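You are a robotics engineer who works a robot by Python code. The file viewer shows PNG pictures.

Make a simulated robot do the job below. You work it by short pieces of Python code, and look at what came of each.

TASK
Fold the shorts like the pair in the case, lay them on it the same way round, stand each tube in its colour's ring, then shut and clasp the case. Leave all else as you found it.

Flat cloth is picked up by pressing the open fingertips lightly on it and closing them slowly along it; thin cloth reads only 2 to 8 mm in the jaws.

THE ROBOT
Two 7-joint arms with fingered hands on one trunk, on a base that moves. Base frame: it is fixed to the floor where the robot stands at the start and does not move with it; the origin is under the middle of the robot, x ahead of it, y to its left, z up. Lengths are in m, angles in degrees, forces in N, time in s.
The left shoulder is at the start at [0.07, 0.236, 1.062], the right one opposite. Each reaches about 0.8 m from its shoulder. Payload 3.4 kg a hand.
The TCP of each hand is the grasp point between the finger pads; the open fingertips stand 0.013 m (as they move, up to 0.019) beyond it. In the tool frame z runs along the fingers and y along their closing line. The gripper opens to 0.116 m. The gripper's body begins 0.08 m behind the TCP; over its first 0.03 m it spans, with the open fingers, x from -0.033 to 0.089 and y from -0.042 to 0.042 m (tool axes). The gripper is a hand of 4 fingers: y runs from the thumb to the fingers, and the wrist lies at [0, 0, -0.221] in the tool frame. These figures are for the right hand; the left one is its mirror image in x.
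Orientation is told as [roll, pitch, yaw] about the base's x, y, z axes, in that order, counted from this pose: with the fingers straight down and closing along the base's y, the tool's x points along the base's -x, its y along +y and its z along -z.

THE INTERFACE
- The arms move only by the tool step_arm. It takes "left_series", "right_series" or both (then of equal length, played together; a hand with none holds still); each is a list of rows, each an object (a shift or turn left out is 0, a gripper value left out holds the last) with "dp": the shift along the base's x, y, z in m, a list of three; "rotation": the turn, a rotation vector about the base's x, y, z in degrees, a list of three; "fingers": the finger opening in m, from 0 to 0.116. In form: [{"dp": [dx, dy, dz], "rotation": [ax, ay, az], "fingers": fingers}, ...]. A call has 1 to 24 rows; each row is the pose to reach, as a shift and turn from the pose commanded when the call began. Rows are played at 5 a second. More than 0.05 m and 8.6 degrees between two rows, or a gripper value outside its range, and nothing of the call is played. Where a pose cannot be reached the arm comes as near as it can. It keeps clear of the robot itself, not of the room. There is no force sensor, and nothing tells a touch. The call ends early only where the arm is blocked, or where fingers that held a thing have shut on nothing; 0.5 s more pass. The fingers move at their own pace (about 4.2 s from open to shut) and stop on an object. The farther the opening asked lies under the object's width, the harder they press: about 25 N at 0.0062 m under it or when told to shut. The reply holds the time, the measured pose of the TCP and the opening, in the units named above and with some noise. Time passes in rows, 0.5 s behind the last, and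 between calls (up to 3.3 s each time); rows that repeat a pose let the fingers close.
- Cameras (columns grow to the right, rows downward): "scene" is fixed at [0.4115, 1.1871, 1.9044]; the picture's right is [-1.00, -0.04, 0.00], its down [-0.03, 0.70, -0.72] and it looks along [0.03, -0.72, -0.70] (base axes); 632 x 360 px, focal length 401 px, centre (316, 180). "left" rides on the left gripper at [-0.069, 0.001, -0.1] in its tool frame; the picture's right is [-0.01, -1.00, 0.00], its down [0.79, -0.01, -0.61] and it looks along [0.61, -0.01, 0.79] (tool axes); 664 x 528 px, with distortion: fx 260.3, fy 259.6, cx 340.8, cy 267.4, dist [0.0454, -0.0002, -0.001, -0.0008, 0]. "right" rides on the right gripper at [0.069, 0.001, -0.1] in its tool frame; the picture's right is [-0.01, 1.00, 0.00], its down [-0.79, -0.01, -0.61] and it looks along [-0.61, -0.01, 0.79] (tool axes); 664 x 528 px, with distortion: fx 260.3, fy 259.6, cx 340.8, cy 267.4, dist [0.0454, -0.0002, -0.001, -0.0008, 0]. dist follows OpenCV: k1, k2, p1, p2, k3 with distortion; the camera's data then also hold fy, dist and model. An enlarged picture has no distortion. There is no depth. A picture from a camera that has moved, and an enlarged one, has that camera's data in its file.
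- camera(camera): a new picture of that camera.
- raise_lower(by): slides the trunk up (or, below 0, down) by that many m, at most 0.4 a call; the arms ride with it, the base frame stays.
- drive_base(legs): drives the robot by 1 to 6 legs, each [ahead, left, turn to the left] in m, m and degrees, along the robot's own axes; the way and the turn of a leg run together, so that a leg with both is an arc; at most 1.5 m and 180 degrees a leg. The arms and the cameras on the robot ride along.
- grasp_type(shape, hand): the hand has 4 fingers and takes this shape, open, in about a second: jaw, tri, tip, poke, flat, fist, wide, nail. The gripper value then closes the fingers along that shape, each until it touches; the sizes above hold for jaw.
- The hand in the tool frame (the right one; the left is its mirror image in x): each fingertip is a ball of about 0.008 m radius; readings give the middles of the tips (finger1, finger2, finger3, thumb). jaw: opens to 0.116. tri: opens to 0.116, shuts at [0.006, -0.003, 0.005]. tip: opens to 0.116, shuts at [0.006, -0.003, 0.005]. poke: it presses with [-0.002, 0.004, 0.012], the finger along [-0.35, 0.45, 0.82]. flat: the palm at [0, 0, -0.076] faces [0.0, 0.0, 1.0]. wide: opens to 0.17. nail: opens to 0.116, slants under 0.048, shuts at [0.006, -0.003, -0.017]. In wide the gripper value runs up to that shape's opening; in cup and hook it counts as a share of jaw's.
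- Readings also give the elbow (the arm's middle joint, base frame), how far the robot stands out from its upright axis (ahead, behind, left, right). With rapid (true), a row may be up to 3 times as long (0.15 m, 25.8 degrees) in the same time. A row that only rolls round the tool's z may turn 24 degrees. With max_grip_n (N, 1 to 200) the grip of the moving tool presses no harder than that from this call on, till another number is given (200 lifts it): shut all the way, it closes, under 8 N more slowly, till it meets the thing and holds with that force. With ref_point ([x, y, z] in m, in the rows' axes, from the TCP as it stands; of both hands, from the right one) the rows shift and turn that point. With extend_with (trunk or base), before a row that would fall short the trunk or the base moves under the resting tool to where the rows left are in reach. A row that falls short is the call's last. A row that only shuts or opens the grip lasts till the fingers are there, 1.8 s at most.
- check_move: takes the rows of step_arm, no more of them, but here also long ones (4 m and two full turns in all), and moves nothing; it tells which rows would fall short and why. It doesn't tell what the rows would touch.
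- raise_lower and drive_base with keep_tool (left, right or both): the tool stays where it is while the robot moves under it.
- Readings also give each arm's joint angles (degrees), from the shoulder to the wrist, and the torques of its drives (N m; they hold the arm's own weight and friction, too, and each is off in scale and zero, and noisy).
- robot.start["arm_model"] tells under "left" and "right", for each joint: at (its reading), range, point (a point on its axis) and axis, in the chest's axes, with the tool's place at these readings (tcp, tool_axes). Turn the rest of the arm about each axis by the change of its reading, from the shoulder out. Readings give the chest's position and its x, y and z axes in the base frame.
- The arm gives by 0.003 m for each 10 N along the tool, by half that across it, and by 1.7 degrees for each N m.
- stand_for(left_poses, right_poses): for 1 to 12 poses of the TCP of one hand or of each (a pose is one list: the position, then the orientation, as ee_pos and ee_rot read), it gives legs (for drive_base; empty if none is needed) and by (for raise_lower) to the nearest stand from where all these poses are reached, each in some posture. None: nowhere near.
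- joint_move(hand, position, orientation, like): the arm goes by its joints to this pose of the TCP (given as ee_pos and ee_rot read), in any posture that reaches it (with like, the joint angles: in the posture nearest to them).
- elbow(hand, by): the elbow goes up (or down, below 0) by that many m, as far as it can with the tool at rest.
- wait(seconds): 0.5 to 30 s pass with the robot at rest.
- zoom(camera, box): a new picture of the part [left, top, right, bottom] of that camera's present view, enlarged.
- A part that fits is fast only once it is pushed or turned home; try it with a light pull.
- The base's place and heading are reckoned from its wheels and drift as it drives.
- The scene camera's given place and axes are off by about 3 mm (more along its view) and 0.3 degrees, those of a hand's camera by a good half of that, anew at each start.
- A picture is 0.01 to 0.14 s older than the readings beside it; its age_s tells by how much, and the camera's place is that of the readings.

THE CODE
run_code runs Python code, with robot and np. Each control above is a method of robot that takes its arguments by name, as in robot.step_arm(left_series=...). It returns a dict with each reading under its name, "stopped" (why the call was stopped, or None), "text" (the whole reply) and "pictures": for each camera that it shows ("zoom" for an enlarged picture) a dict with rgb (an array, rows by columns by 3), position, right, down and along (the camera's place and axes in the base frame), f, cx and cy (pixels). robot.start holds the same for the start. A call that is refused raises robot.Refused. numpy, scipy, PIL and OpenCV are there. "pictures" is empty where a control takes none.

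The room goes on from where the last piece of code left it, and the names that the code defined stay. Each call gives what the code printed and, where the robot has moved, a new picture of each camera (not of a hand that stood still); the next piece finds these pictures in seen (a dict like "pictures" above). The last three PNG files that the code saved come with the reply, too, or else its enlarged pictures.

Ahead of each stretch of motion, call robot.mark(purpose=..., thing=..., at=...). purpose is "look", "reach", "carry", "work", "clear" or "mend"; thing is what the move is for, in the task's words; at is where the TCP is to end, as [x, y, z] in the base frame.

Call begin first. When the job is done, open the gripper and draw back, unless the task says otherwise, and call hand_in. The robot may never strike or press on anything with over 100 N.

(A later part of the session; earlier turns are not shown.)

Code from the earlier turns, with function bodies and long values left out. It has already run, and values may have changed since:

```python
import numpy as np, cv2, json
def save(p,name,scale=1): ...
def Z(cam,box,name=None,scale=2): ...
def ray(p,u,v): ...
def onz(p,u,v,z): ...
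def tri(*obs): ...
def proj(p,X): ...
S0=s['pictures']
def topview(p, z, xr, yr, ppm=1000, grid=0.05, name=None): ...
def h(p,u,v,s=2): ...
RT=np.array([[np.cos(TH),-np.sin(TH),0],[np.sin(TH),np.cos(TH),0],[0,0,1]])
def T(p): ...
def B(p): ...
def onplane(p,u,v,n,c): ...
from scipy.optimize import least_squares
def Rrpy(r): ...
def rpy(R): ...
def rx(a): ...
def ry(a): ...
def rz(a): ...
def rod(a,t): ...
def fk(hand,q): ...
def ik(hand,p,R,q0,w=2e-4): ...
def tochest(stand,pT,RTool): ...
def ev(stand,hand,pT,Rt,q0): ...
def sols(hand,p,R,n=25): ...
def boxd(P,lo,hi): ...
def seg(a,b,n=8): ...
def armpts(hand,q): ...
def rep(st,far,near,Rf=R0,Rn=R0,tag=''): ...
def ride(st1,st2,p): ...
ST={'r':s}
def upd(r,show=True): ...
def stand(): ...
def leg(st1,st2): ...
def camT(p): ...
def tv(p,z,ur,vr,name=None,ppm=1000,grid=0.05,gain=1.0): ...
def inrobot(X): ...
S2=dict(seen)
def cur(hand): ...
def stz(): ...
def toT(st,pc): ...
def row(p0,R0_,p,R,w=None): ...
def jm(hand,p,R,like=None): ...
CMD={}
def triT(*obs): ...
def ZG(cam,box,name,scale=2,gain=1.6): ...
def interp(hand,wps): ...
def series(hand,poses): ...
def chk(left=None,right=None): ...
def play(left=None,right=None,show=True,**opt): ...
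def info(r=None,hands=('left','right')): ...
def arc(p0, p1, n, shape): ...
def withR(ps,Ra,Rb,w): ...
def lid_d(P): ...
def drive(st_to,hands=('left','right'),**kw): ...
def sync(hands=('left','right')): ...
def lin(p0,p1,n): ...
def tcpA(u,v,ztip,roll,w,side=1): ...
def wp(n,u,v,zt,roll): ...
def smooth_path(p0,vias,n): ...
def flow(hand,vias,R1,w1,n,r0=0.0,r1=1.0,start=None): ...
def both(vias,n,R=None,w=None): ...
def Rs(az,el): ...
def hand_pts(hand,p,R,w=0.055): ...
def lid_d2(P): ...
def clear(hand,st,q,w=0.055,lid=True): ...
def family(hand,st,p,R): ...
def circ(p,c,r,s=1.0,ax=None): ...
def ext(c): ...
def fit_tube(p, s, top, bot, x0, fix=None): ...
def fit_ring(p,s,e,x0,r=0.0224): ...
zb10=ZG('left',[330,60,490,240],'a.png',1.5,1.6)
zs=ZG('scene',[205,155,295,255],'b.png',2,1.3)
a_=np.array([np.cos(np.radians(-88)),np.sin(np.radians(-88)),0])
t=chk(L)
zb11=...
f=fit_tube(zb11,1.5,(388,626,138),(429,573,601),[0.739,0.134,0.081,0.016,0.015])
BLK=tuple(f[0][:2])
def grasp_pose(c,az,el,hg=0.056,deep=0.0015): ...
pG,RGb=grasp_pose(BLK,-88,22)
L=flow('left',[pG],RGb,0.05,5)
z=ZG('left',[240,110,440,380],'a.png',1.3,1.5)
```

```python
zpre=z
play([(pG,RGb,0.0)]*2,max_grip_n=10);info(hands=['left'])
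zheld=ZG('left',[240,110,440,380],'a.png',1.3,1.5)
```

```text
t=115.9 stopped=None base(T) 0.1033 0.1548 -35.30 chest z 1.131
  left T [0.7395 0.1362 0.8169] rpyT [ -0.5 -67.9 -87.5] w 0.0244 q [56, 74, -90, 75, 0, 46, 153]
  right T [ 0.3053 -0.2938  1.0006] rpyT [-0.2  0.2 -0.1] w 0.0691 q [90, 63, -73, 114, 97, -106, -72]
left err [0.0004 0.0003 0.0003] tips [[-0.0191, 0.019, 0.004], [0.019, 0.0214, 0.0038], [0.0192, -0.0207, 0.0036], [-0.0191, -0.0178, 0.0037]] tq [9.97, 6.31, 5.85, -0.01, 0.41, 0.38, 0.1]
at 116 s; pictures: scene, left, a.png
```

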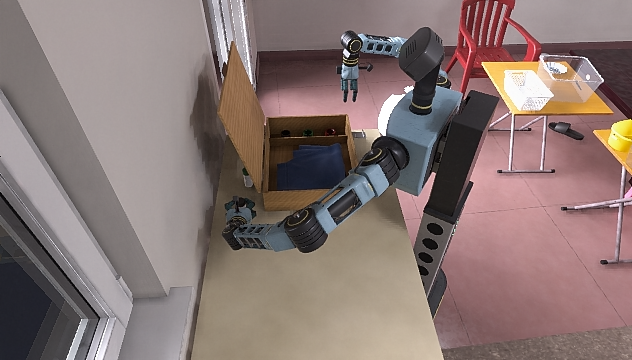

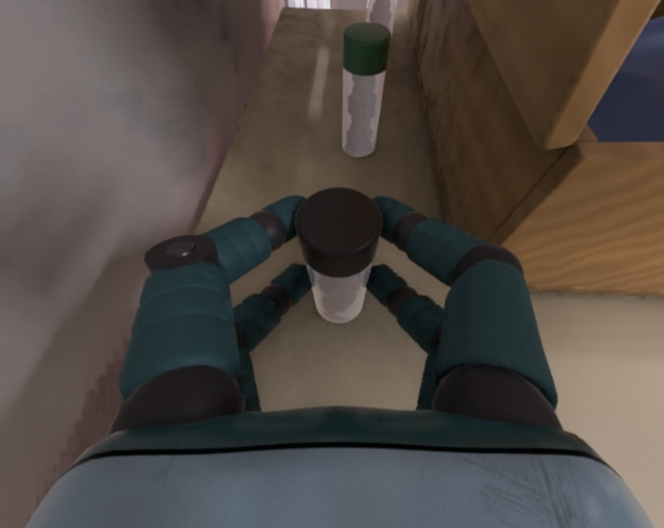

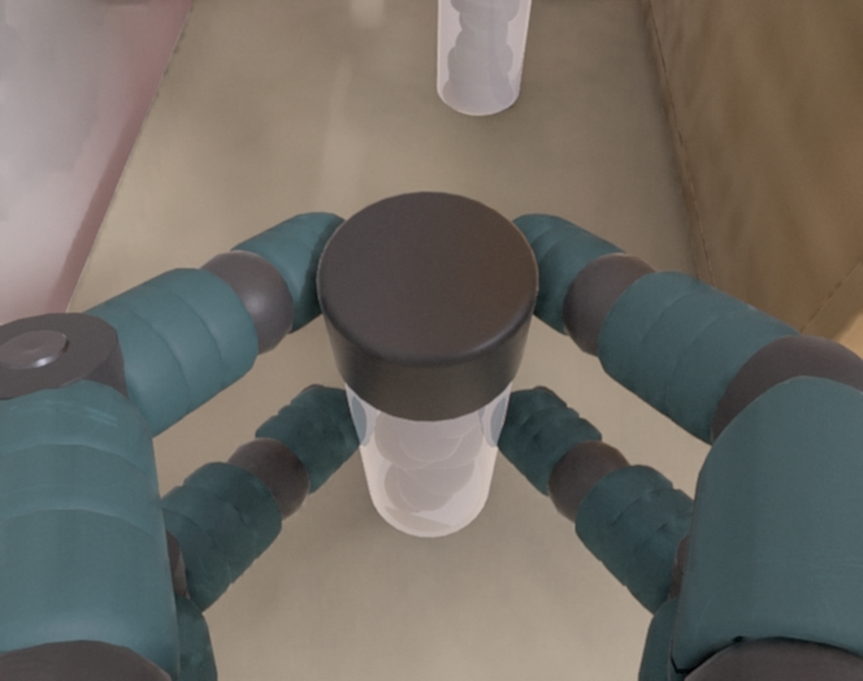

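```python
def sim(hand,poses,every=2,w=0.03,q=None):
    st=stz();q=np.array(ST['r'][hand+'_joint angles']) if q is None else q
    for i,(p,R,w_) in enumerate(poses):
        q,e=ik(hand,*tochest(st,p,R),q)
        if i%every==every-1 or i==len(poses)-1: print(i+1,p.round(3),q.round(0),'%.4f'%e,{k:float(v) for k,v in clear(hand,st,q,w).items()})
    return q
def azpath(ps,azs,el,w):
    n=len(ps);k=np.linspace(0,1,len(azs));from scipy.interpolate import PchipInterpolator as PI
    f=PI(k,azs);return [(p,Rs(float(f((i+1)/n)),el),w) for i,p in enumerate(ps)]
RINGS={'black':np.array([0.5715,-0.298]),'green':np.array([0.472,-0.298]),'red':np.array([0.3725,-0.298])}
for azr in (-75,-92):
    pe,Re=grasp_pose(RINGS['black'],azr,22);pe[2]=0.882
    ps=smooth_path(CMD['left'][0],[(0.735,0.165,0.875),(0.67,0.195,0.93),(0.585,0.11,0.945),(0.562,-0.10,0.935),(0.568,-0.25,0.905),pe],28)
    L=azpath(ps,[-88,-80,-78,-82,azr,azr],22,0.0)
    sim('left',L,3);chk(L[:24])
```

```text
3 [0.737 0.155 0.855] [ 57.  83. -89.  86.   1.  40. 156.] 0.0000 {'case': 0.051, 'lid': 0.032, 'wall': 0.076, 'table': 0.067}
6 [0.718 0.18  0.901] [ 59.  95. -87.  99.  -1.  37. 161.] 0.0000 {'case': 0.061, 'lid': 0.031, 'wall': 0.098, 'table': 0.112}
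9 [0.654 0.191 0.934] [ 59. 110. -88. 118.   1.  31. 160.] 0.0000 {'case': 0.077, 'lid': 0.049, 'wall': 0.162, 'table': 0.146}
12 [0.589 0.121 0.945] [ 59. 109. -87. 136.   1.  12. 161.] 0.0000 {'case': 0.055, 'lid': 0.057, 'wall': 0.228, 'table': 0.156}
15 [0.57  0.025 0.943] [ 44.  89. -67. 135.  54.  -7. 110.] 0.0000 {'case': 0.073, 'lid': 0.062, 'wall': 0.245, 'table': 0.154}
18 [ 0.562 -0.084  0.936] [ 44.  61. -62. 124.  38. -26. 119.] 0.0000 {'case': 0.073, 'lid': 0.068, 'wall': 0.252, 'table': 0.148}
21 [ 0.564 -0.176  0.924] [ 45.  38. -62. 110.  25. -36. 125.] 0.0000 {'case': 0.065, 'lid': 0.068, 'wall': 0.254, 'table': 0.136}
24 [ 0.568 -0.247  0.906] [ 49.  23. -64.  92.  21. -34. 124.] 0.0000 {'case': 0.051, 'lid': 0.061, 'wall': 0.251, 'table': 0.118}
27 [ 0.57  -0.288  0.887] [ 51.  14. -66.  79.  21. -30. 123.] 0.0000 {'case': 0.031, 'lid': 0.054, 'wall': 0.248, 'table': 0.099}
28 [ 0.571 -0.297  0.882] [ 52.  12. -66.  75.  21. -28. 122.] 0.0000 {'case': 0.022, 'lid': 0.052, 'wall': 0.248, 'table': 0.094}
every row is in reach
3 [0.737 0.155 0.855] [ 57.  83. -89.  86.   1.  40. 156.] 0.0000 {'case': 0.051, 'lid': 0.032, 'wall': 0.076, 'table': 0.067}
6 [0.718 0.18  0.901] [ 59.  95. -87.  99.  -1.  37. 161.] 0.0000 {'case': 0.061, 'lid': 0.031, 'wall': 0.098, 'table': 0.112}
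9 [0.654 0.191 0.934] [ 59. 110. -88. 118.   1.  31. 160.] 0.0000 {'case': 0.077, 'lid': 0.049, 'wall': 0.162, 'table': 0.146}
12 [0.589 0.121 0.945] [ 59. 109. -87. 136.   1.  12. 161.] 0.0000 {'case': 0.055, 'lid': 0.057, 'wall': 0.228, 'table': 0.156}
15 [0.57  0.025 0.943] [ 44.  89. -68. 135.  44.  -7. 120.] 0.0000 {'case': 0.073, 'lid': 0.063, 'wall': 0.245, 'table': 0.154}
18 [ 0.562 -0.084  0.936] [ 52.  62. -70. 123.  44. -21. 116.] 0.0000 {'case': 0.073, 'lid': 0.066, 'wall': 0.251, 'table': 0.148}
21 [ 0.564 -0.176  0.924] [ 65.  44. -82. 102.  64. -17.  98.] 0.0000 {'case': 0.059, 'lid': 0.056, 'wall': 0.239, 'table': 0.136}
24 [ 0.568 -0.247  0.906] [ 69.  29. -87.  83.  78. -13.  84.] 0.0000 {'case': 0.042, 'lid': 0.047, 'wall': 0.23, 'table': 0.118}
27 [ 0.571 -0.288  0.887] [ 66.  18. -83.  69.  91. -14.  66.] 0.0000 {'case': 0.026, 'lid': 0.039, 'wall': 0.227, 'table': 0.099}
28 [ 0.572 -0.297  0.882] [ 65.  16. -81.  65.  94. -15.  61.] 0.0000 {'case': 0.023, 'lid': 0.037, 'wall': 0.226, 'table': 0.094}
every row is in reach
at 116 s; pictures: scene
```

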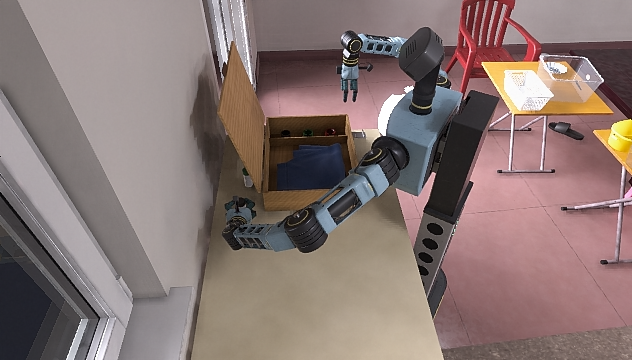

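```python
pe,Re=grasp_pose(RINGS['black'],-78,22);pe[2]=0.878
ps=smooth_path(CMD['left'][0],[(0.737,0.168,0.875),(0.67,0.198,0.93),(0.585,0.11,0.945),(0.562,-0.10,0.935),(0.568,-0.25,0.905),pe],24)
L=azpath(ps,[-88,-80,-78,-78,-78,-78],22,0.0)
print(np.linalg.norm(np.diff(ps,axis=0),axis=1).max())
t=chk(L)
if 'short' not in t:
    robot.mark(purpose='carry',thing='black tube',at=B(pe-[0,0,0.04]).tolist())
    play(L);info(hands=['left'])
    zl=ZG('left',[260,170,420,380],'a.png',1.5,1.8)
    zr=ZG('right',[290,220,400,340],'b.png',1.5,1.8)
    zs=ZG('scene',[255,105,345,155],'c.png',2,1.6)
```

```text
0.04420954235958666
every row is in reach
t=121.8 stopped=None base(T) 0.1033 0.1548 -35.30 chest z 1.131
  left T [ 0.5712 -0.2974  0.8776] rpyT [  0.2 -68.  -78. ] w 0.0249 q [51, 12, -65, 75, 27, -26, 114]
  right T [ 0.3045 -0.2952  1.0001] rpyT [-0.1  0.1 -0.1] w 0.0691 q [90, 63, -73, 114, 97, -106, -72]
left err [-0.     -0.0008 -0.0004] tips [[-0.0191, 0.0183, 0.0042], [0.019, 0.0214, 0.0038], [0.0192, -0.0207, 0.0036], [-0.0191, -0.0178, 0.0037]] tq [14.96, -2.1, 5.27, 2.61, -0.05, 0.96, 0.04]
at 122 s; pictures: scene, left, a.png, b.png, c.png
```

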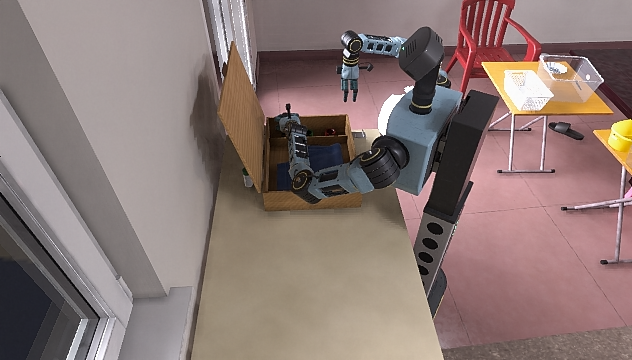

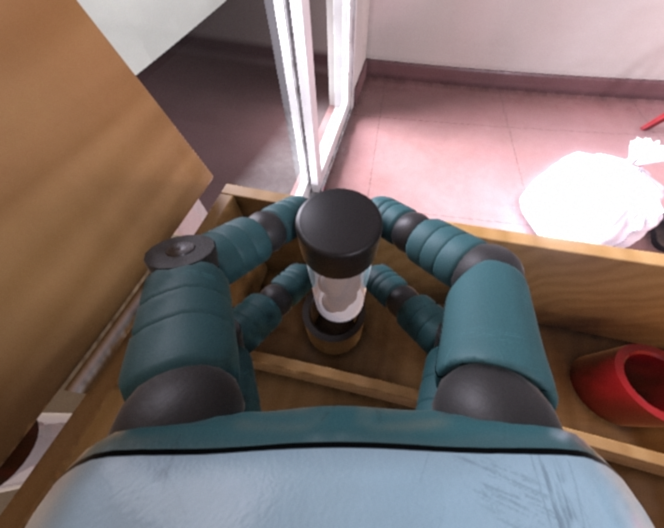

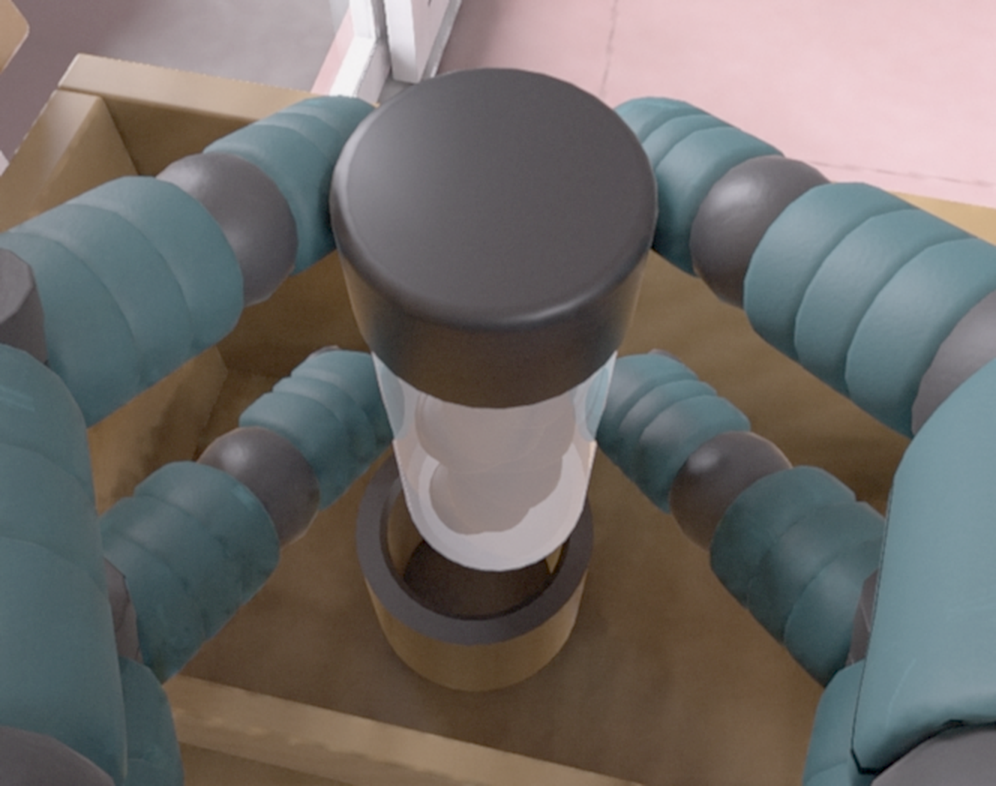

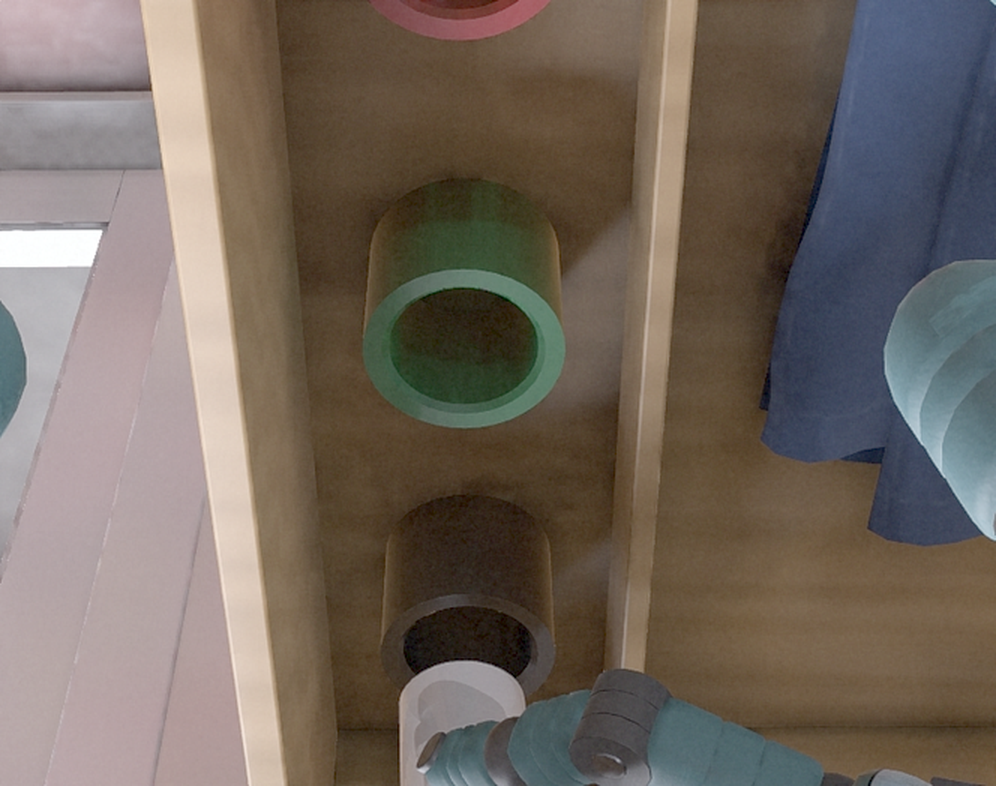

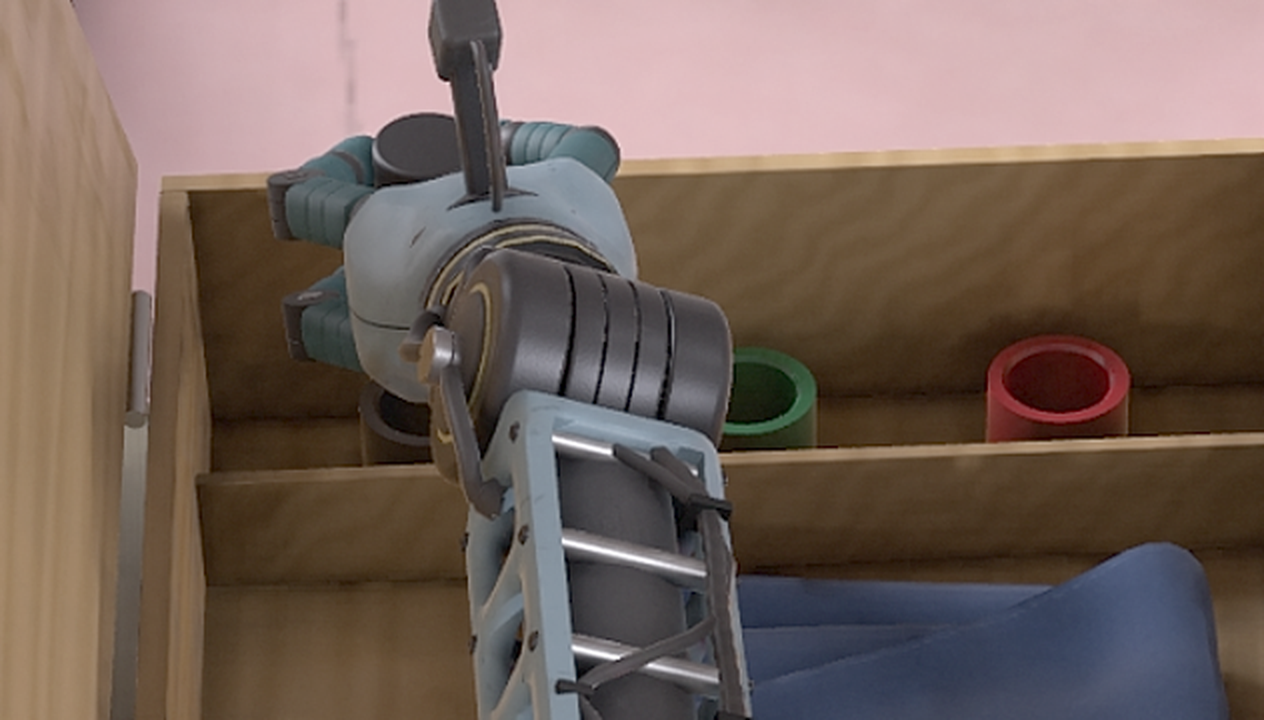

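```python
def fitc(p,s,e,z,r,x0):
    idx=[i for i in range(4) if e[i] is not None]
    f=lambda x:np.array(ext(circ(p,(x[0],x[1],z),r,s)))[idx]-np.array([e[i] for i in idx])
    o=least_squares(f,x0);return o.x.round(4),o.fun.round(1)
zb_=cur('left')[0][2]-0.0569
a=fitc(zl,1.5,(357,593,None,644),0.806,0.0224,RINGS['black']);b=fitc(zl,1.5,(406,589,None,571),zb_,0.0156,RINGS['black']);print('left',a,b,a[0]-b[0])
c=fitc(zr,1.5,(381,555,594,None),0.806,0.0224,RINGS['black']);d=fitc(zr,1.5,(399,526,661,None),zb_,0.0156,RINGS['black']);print('right',c,d,c[0]-d[0])
e=fitc(zl,1.5,(331,658,68,None),zb_+0.0815,0.0163,RINGS['black']);print('top',e,e[0]-b[0])
```

```text
left (array([ 0.5759, -0.2973]), array([-1.9,  1.9, -0.2])) (array([ 0.5722, -0.2995]), array([ 2.3, -2.3,  0.2])) [0.0037 0.0022]
right (array([ 0.5707, -0.2988]), array([-0.4,  0.4,  0. ])) (array([ 0.5718, -0.3001]), array([ 1.1, -1.1, -0.1])) [-0.0011  0.0013]
top (array([ 0.5724, -0.2973]), array([ 3.5, -3.6,  0.9])) [0.0002 0.0022]
at 122 s; pictures: none, as the robot has not moved
```

```python
p0,Rc=CMD['left'];foot=p0+0.0015*Rc[:,2]-[0,0,0.056]
R1=Rs(-78,23.3);foot1=foot+[0.0039,0.0013,-0.0125];p1=foot1+R1@Rc.T@(p0-foot)
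play(flow('left',[p1],R1,0.0,3));info(hands=['left'])
zl=ZG('left',[290,250,390,370],'a.png',1.3,1.8)
zr=ZG('right',[310,280,375,345],'b.png',1.3,1.8)
```

```text
t=123.0 stopped=None base(T) 0.1033 0.1548 -35.30 chest z 1.131
  left T [ 0.5756 -0.2965  0.8651] rpyT [ -0.1 -66.5 -77.8] w 0.0243 q [51, 12, -66, 72, 30, -26, 112]
  right T [ 0.3045 -0.2951  1.0002] rpyT [-0.1  0.1 -0.1] w 0.0691 q [90, 63, -73, 114, 97, -106, -72]
left err [ 0.0002  0.0001 -0.0004] tips [[-0.0191, 0.0183, 0.0042], [0.0195, 0.0199, 0.0039], [0.0182, -0.0204, 0.0036], [-0.0191, -0.0178, 0.0037]] tq [16.02, -1.85, 5.19, 2.65, -0.06, 0.85, 0.02]
at 123 s; pictures: scene, left, a.png, b.png
```

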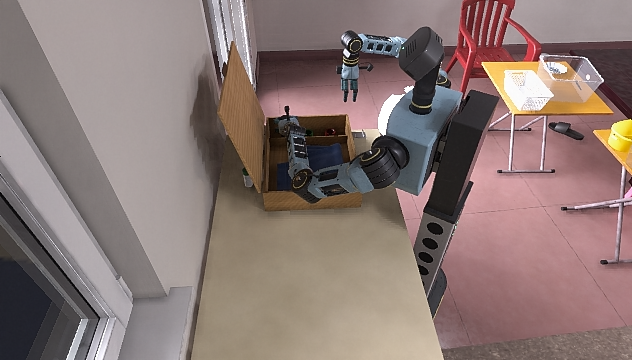

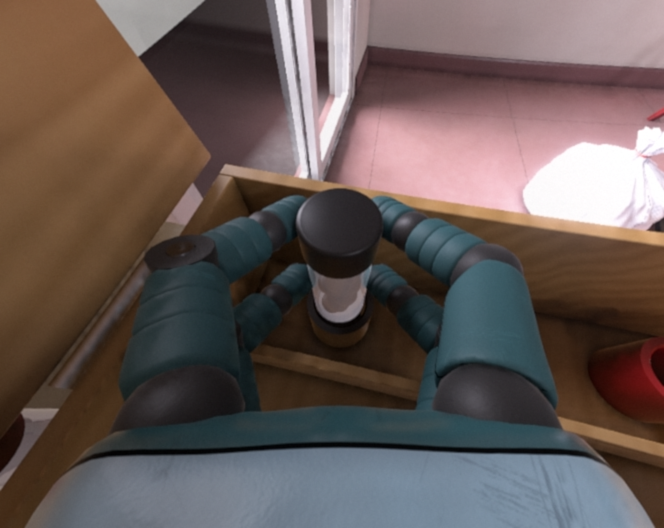

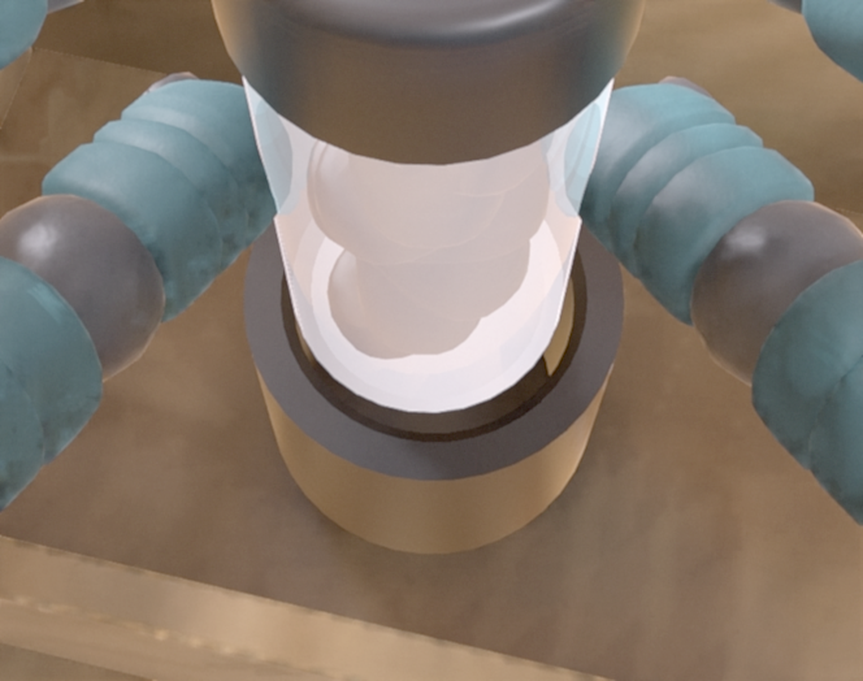

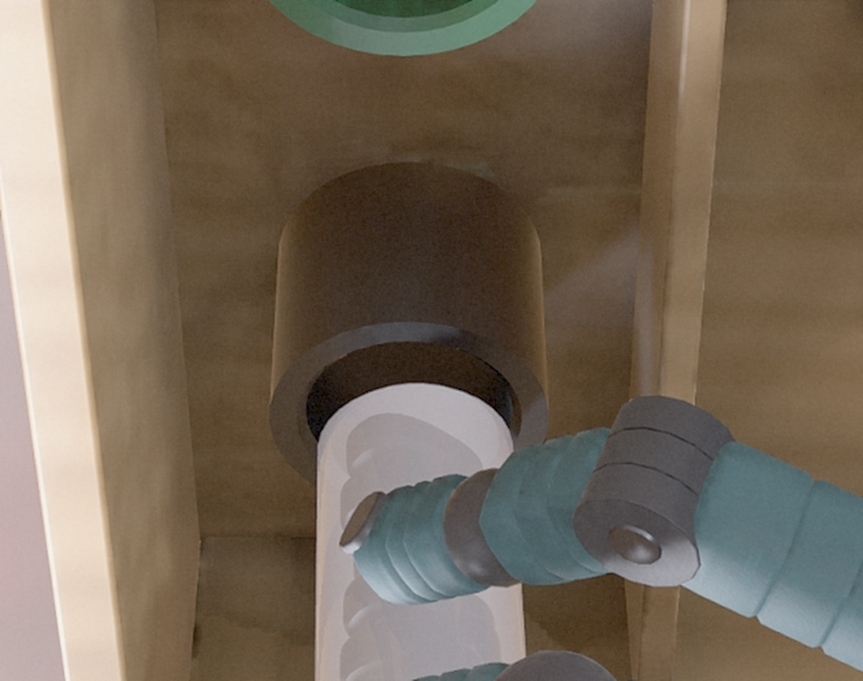

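```python
p0,Rc=CMD['left'];p1=p0+[-0.0006,-0.001,0]
L=interp('left',[(2,p1+[0,0,-0.004],None,None),(7,p1+[0,0,-0.030],None,None)])
play(L);info(hands=['left'])
zl=ZG('left',[260,170,420,380],'a.png',1.3,1.8)
zr=ZG('right',[300,275,385,365],'b.png',1.3,1.8)
```

```text
t=125.2 stopped=None base(T) 0.1033 0.1548 -35.30 chest z 1.131
  left T [ 0.5753 -0.298   0.8354] rpyT [  0.1 -66.5 -77.9] w 0.0243 q [49, 10, -66, 67, 29, -21, 111]
  right T [ 0.3045 -0.2951  1.0001] rpyT [-0.1  0.1 -0.1] w 0.0691 q [90, 63, -73, 114, 97, -106, -72]
left err [ 0.0006 -0.0004 -0.0001] tips [[-0.0191, 0.0183, 0.0042], [0.0195, 0.0199, 0.0039], [0.0182, -0.0204, 0.0036], [-0.0191, -0.0178, 0.0037]] tq [15.96, -3.27, 4.94, 2.59, -0.05, 0.99, 0.02]
at 125 s; pictures: scene, left, a.png, b.png
```

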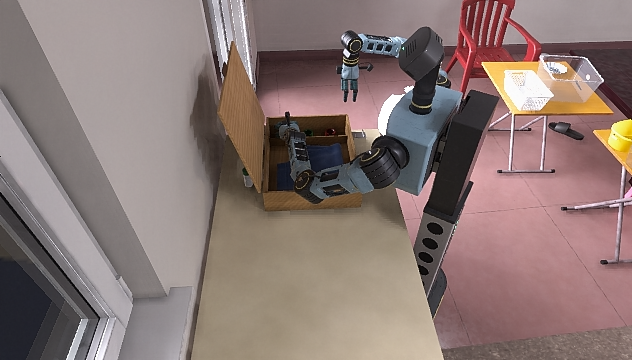

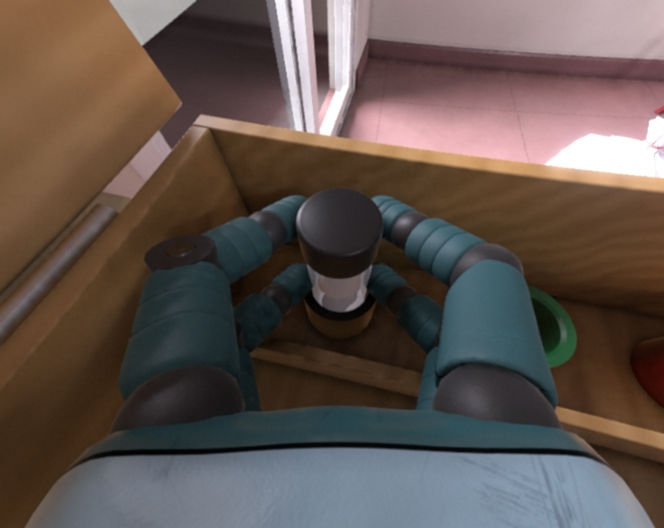

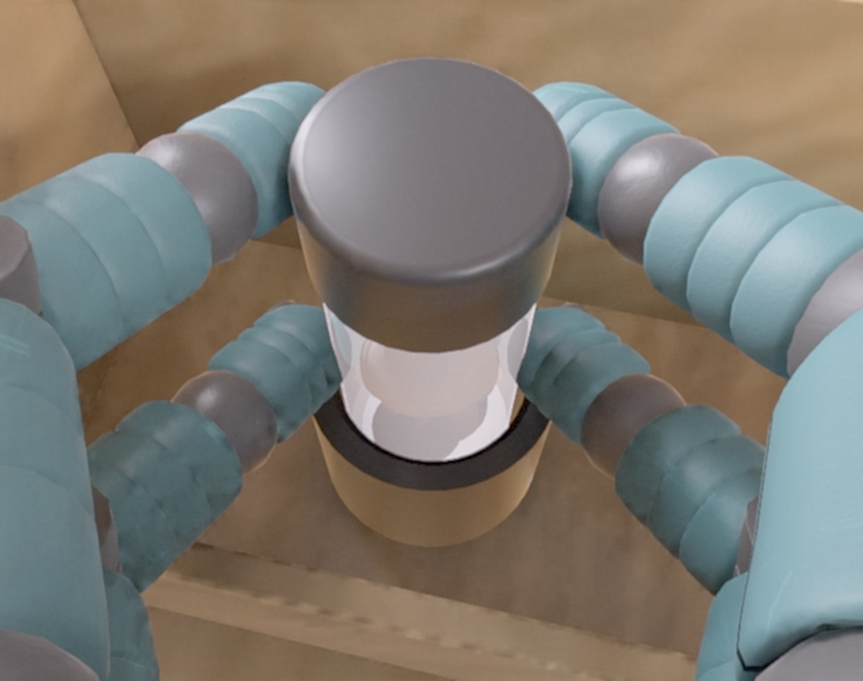

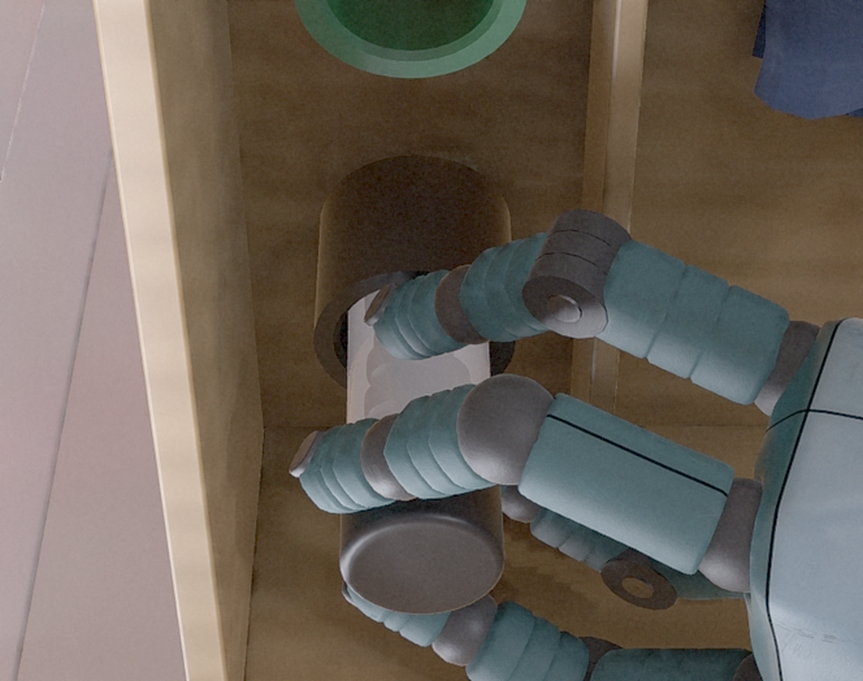

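```python
p0,Rc=CMD['left'];p1=p0+[0,0,-0.003]
robot.mark(purpose='clear',thing='black tube',at=B(p1).tolist())
play([(p1,Rc,0.0),(p1,Rc,0.05),(p1,Rc,0.05)]);info(hands=['left'])
zl=ZG('left',[260,170,420,380],'a.png',1.3,1.8)
zr=ZG('right',[300,275,385,365],'b.png',1.3,1.8)
```

```text
t=126.6 stopped=None base(T) 0.1033 0.1548 -35.30 chest z 1.131
  left T [ 0.5746 -0.2979  0.8319] rpyT [  0.1 -66.5 -78. ] w 0.0499 q [49, 9, -66, 67, 28, -21, 111]
  right T [ 0.3045 -0.2951  1.0002] rpyT [-0.1  0.1 -0.1] w 0.0691 q [90, 63, -73, 114, 97, -106, -72]
left err [-0.0001 -0.0003 -0.0006] tips [[-0.0187, 0.0333, 0.0044], [0.0185, 0.0325, 0.0046], [0.0188, -0.0329, 0.0044], [-0.0187, -0.033, 0.0036]] tq [15.51, -3.01, 4.97, 2.8, -0.06, 0.83, 0.05]
at 127 s; pictures: scene, left, a.png, b.png
```

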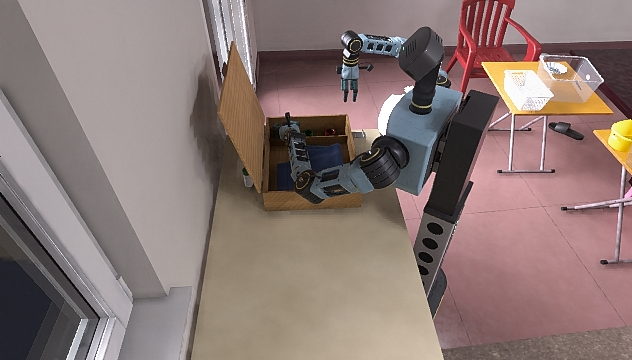

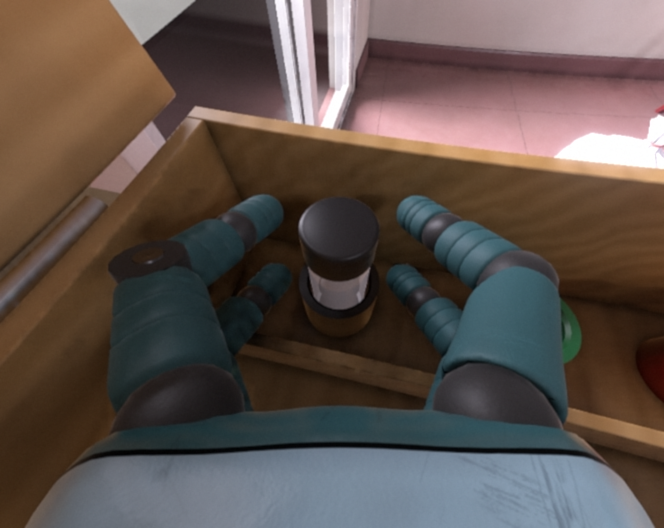

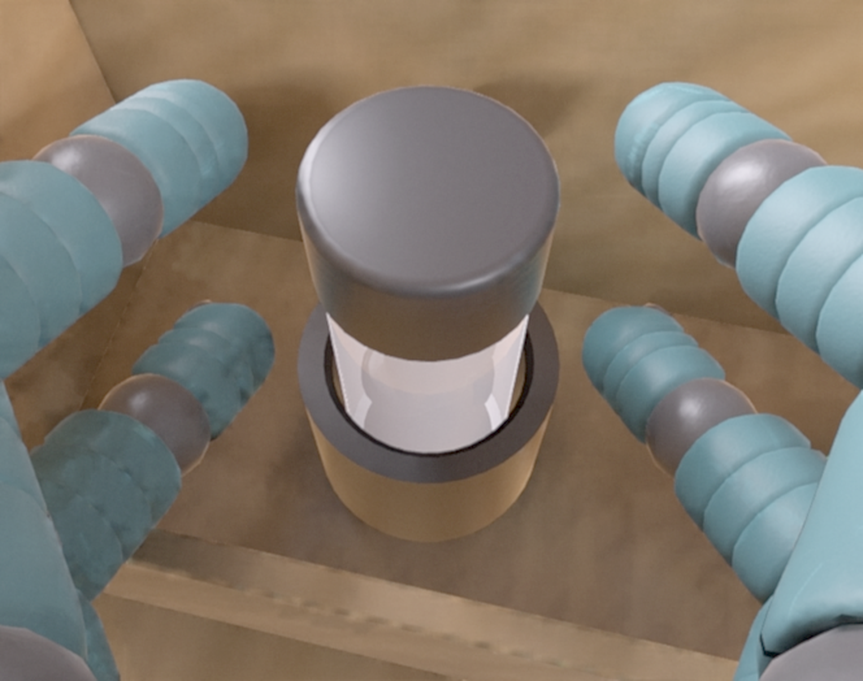

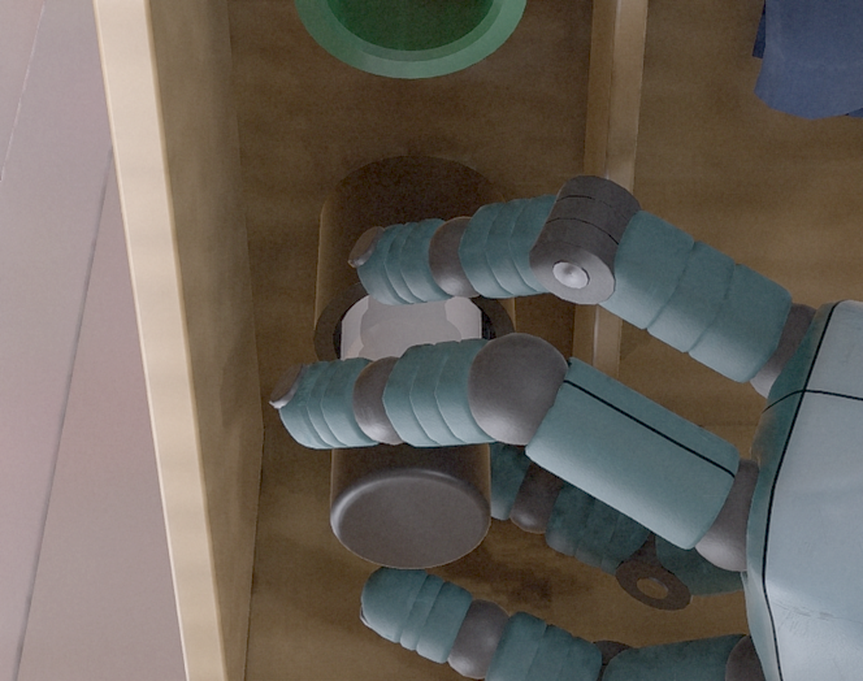

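```python
print('sill',triT((S2['right'],290,318),(S0['scene'],195,288)))
GRN=np.array([0.7317,-0.0281])
p0,Rc=CMD['left']
pg,Rg=grasp_pose(GRN,-97,21);ag=np.array([np.cos(np.radians(-97)),np.sin(np.radians(-97)),0])
def posepath(keys,n,w,start):
    """keys: (p, az, el); smooth path through them"""
    from scipy.interpolate import PchipInterpolator as PI
    K=np.array([[*k[0],k[1],k[2]] for k in [start]+list(keys)],float)
    d=np.r_[0,np.cumsum((np.linalg.norm(np.diff(K[:,:3],axis=0),axis=1)+0.002*np.linalg.norm(np.diff(K[:,3:],axis=0),axis=1))**0.75)];d/=d[-1]
    f=PI(d,K,axis=0);out=[]
    for i in range(1,n+1):
        t=i/n;t=t*t*(3-2*t)*0.5+0.5*t;x=f(t);out.append((x[:3],Rs(x[3],x[4]),w))
    return out
L1=posepath([(p0+[-0.007,0.033,0.028],-78,23),((0.56,-0.14,0.925),-78,22),((0.585,0.11,0.935),-78,22),((0.67,0.20,0.905),-80,22),((0.738,0.175,0.84),-86,21)],24,0.05,(p0,-78,23.3))
L2=posepath([((0.742,0.11,0.819),-91,21),(pg-0.04*ag+[0.001,0,0],-97,21)],10,0.05,((0.738,0.175,0.84),-86,21))
q=sim('left',L1,3,0.05);q=sim('left',L2,2,0.05,q);sim('left',[(pg,Rg,0.05)],1,0.05,q)
print(np.linalg.norm(np.diff([x[0] for x in L1],axis=0),axis=1).max())
chk(L1[1::2]+L2+[(pg,Rg,0.05)]);
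```

```text
sill (array([0.8075, 0.5699, 0.9651]), [0.0062, 0.0062])
3 [ 0.568 -0.267  0.859] [ 46.  17. -64.  81.  27. -27. 113.] 0.0000 {'case': 0.02, 'lid': 0.047, 'wall': 0.244, 'table': 0.071}
6 [ 0.562 -0.203  0.902] [ 43.  31. -61. 102.  27. -34. 117.] 0.0000 {'case': 0.047, 'lid': 0.059, 'wall': 0.25, 'table': 0.114}
9 [ 0.561 -0.108  0.927] [ 37.  51. -56. 122.  31. -33. 120.] 0.0000 {'case': 0.062, 'lid': 0.066, 'wall': 0.252, 'table': 0.139}
12 [0.57  0.02  0.933] [ 24.  86. -49. 135.  26. -11. 136.] 0.0000 {'case': 0.06, 'lid': 0.058, 'wall': 0.242, 'table': 0.145}
15 [0.591 0.127 0.934] [ 52. 109. -84. 134.  15.  14. 146.] 0.0000 {'case': 0.045, 'lid': 0.044, 'wall': 0.221, 'table': 0.146}
18 [0.657 0.197 0.911] [ 48. 107. -83. 114.  10.  34. 149.] 0.0000 {'case': 0.069, 'lid': 0.056, 'wall': 0.154, 'table': 0.123}
21 [0.706 0.196 0.877] [ 47.  94. -81.  96.   5.  42. 152.] 0.0000 {'case': 0.06, 'lid': 0.044, 'wall': 0.103, 'table': 0.088}
24 [0.738 0.175 0.84 ] [ 48.  81. -81.  78.   1.  49. 153.] 0.0000 {'case': 0.053, 'lid': 0.041, 'wall': 0.069, 'table': 0.051}
2 [0.74  0.154 0.83 ] [ 49.  76. -81.  75.  -2.  49. 154.] 0.0000 {'case': 0.044, 'lid': 0.033, 'wall': 0.066, 'table': 0.042}
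4 [0.742 0.12  0.82 ] [ 51.  70. -82.  70.  -5.  50. 156.] 0.0000 {'case': 0.033, 'lid': 0.023, 'wall': 0.062, 'table': 0.031}
6 [0.742 0.08  0.818] [ 54.  64. -83.  66.  -8.  50. 159.] 0.0000 {'case': 0.025, 'lid': 0.013, 'wall': 0.052, 'table': 0.029}
8 [0.74  0.041 0.817] [ 57.  57. -84.  62. -11.  50. 161.] 0.0000 {'case': 0.025, 'lid': 0.014, 'wall': 0.046, 'table': 0.028}
10 [0.738 0.013 0.817] [ 59.  53. -85.  59. -12.  50. 162.] 0.0000 {'case': 0.024, 'lid': 0.013, 'wall': 0.042, 'table': 0.028}
1 [ 0.732 -0.027  0.817] [ 60.  48. -85.  57. -13.  47. 164.] 0.0000 {'case': 0.018, 'lid': 0.008, 'wall': 0.048, 'table': 0.028}
0.04410585132545073
every row is in reach
at 127 s; pictures: scene
```

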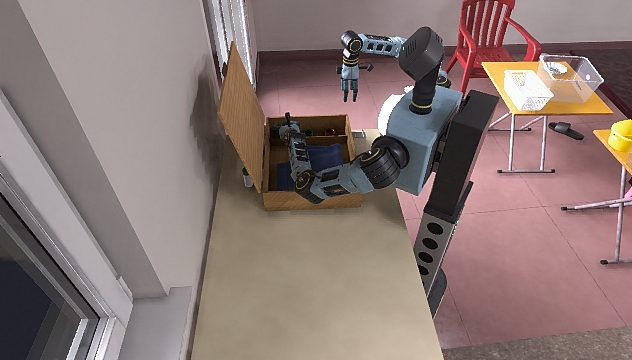

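```python
robot.mark(purpose='reach',thing='green tube',at=B(pg).tolist())
play(L1);info(hands=['left'])
zl=ZG('left',[270,0,450,200],'a.png',1.5,1.6)
zs=ZG('scene',[262,110,367,170],'b.png',2,1.6)
```

```text
t=132.8 stopped=None base(T) 0.1033 0.1548 -35.30 chest z 1.130
  left T [0.738  0.1758 0.8398] rpyT [ -0.7 -68.9 -85.3] w 0.0501 q [55, 82, -89, 80, 2, 48, 153]
  right T [ 0.3054 -0.2938  1.0006] rpyT [-0.2  0.2 -0.1] w 0.0691 q [90, 63, -73, 114, 97, -106, -72]
left err [ 0.      0.0008 -0.0002] tips [[-0.0187, 0.0333, 0.0044], [0.0185, 0.0325, 0.0046], [0.0188, -0.0329, 0.0044], [-0.0187, -0.033, 0.0036]] tq [9.16, 6.46, 6.2, 0.03, 0.38, 0.39, 0.12]
at 133 s; pictures: scene, left, a.png, b.png
```

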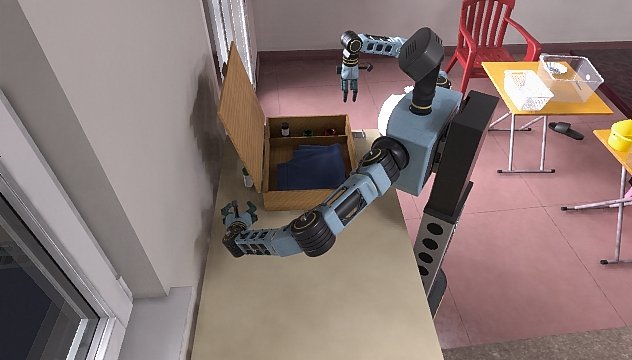

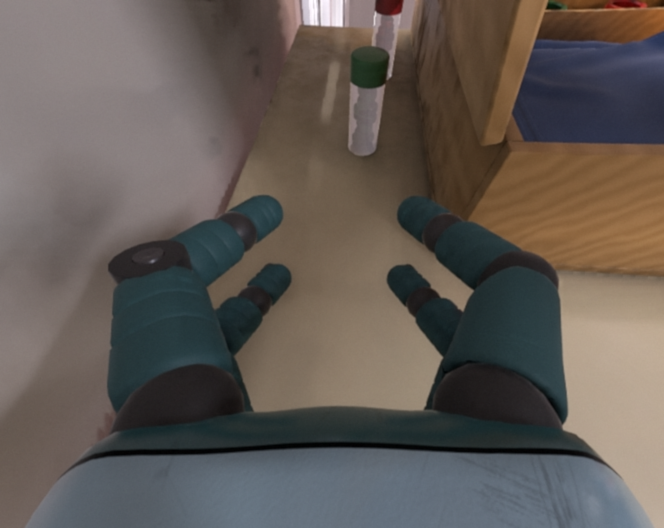

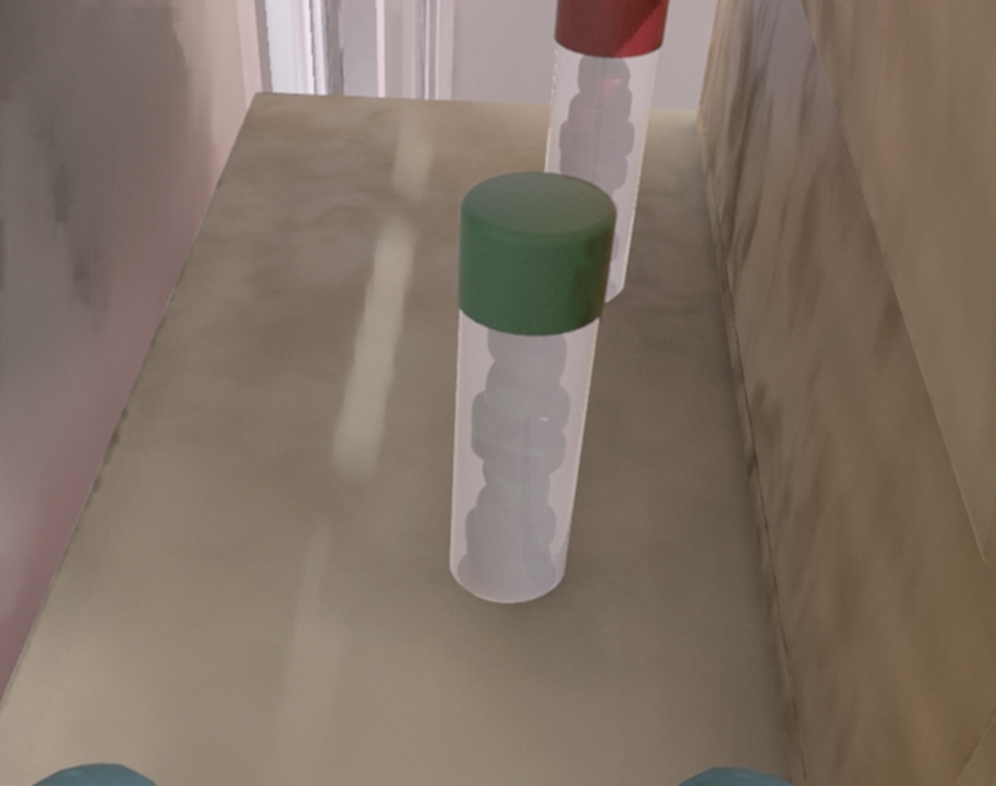

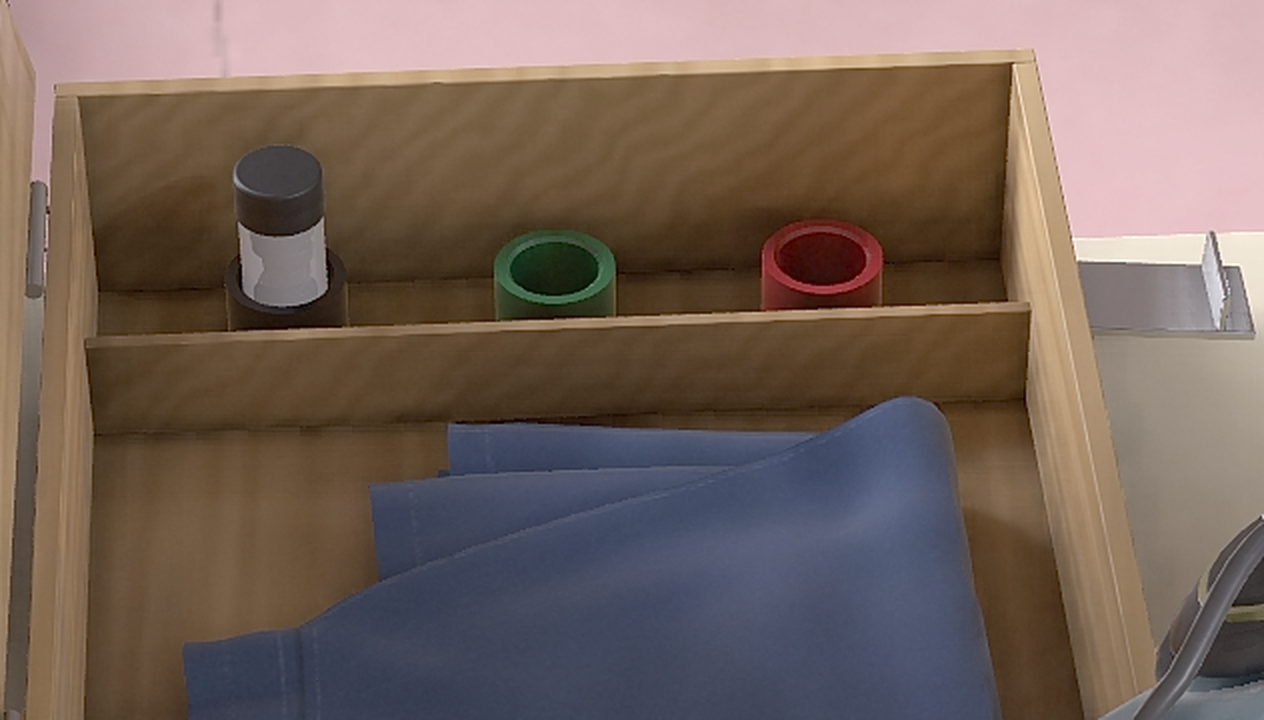

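```python
f=fit_tube(zl,1.5,(460,616,172),(449,566,602),[0.731,-0.028,0.081,0.016,0.015]);print(f)
print('lid bottom outer corner',T(onplane(seen['left'],480,143,RT[:,1],0.118)),'case corner',T(onz(seen['left'],509,142,0.86)),'case foot',T(onz(seen['left'],470,219,0.76)))
GRN=f[0][:2];pg,Rg=grasp_pose(GRN,-97,21)
L2=posepath([((0.742,0.11,0.819),-91,21),(pg-0.04*ag+[0.001,0,0],-97,21)],11,0.05,((0.738,0.175,0.84),-86,21))
t=chk(L2)
if 'short' not in t and abs(GRN[0]-0.7317)<0.004:
    play(L2);info(hands=['left'])
    zl=ZG('left',[240,90,440,330],'a.png',1.5,1.6)
    zs=ZG('scene',[205,140,295,235],'b.png',2,1.3)
```

```text
(array([ 0.729 , -0.0276,  0.082 ,  0.0163,  0.016 ]), array([ 0.7,  0.8,  0.1, -1. , -0.9, -0.2]))
lid bottom outer corner [0.6741 0.118  0.8609] case corner [0.6592 0.1149 0.86  ] case foot [0.6272 0.0722 0.76  ]
every row is in reach
t=135.6 stopped=None base(T) 0.1033 0.1548 -35.30 chest z 1.131
  left T [0.7348 0.0136 0.8164] rpyT [ -0.6 -69.1 -96.5] w 0.0501 q [63, 54, -93, 62, -5, 49, 159]
  right T [ 0.3052 -0.2941  1.0005] rpyT [-0.2  0.2 -0.1] w 0.0691 q [90, 63, -73, 114, 97, -106, -72]
left err [-0.0002  0.0001 -0.0001] tips [[-0.0187, 0.0333, 0.0044], [0.0185, 0.0325, 0.0046], [0.0188, -0.0329, 0.0044], [-0.0187, -0.033, 0.0036]] tq [13.78, 3.68, 5.76, 0.22, 0.49, 0.28, 0.03]
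at 136 s; pictures: scene, left, a.png, b.png
```

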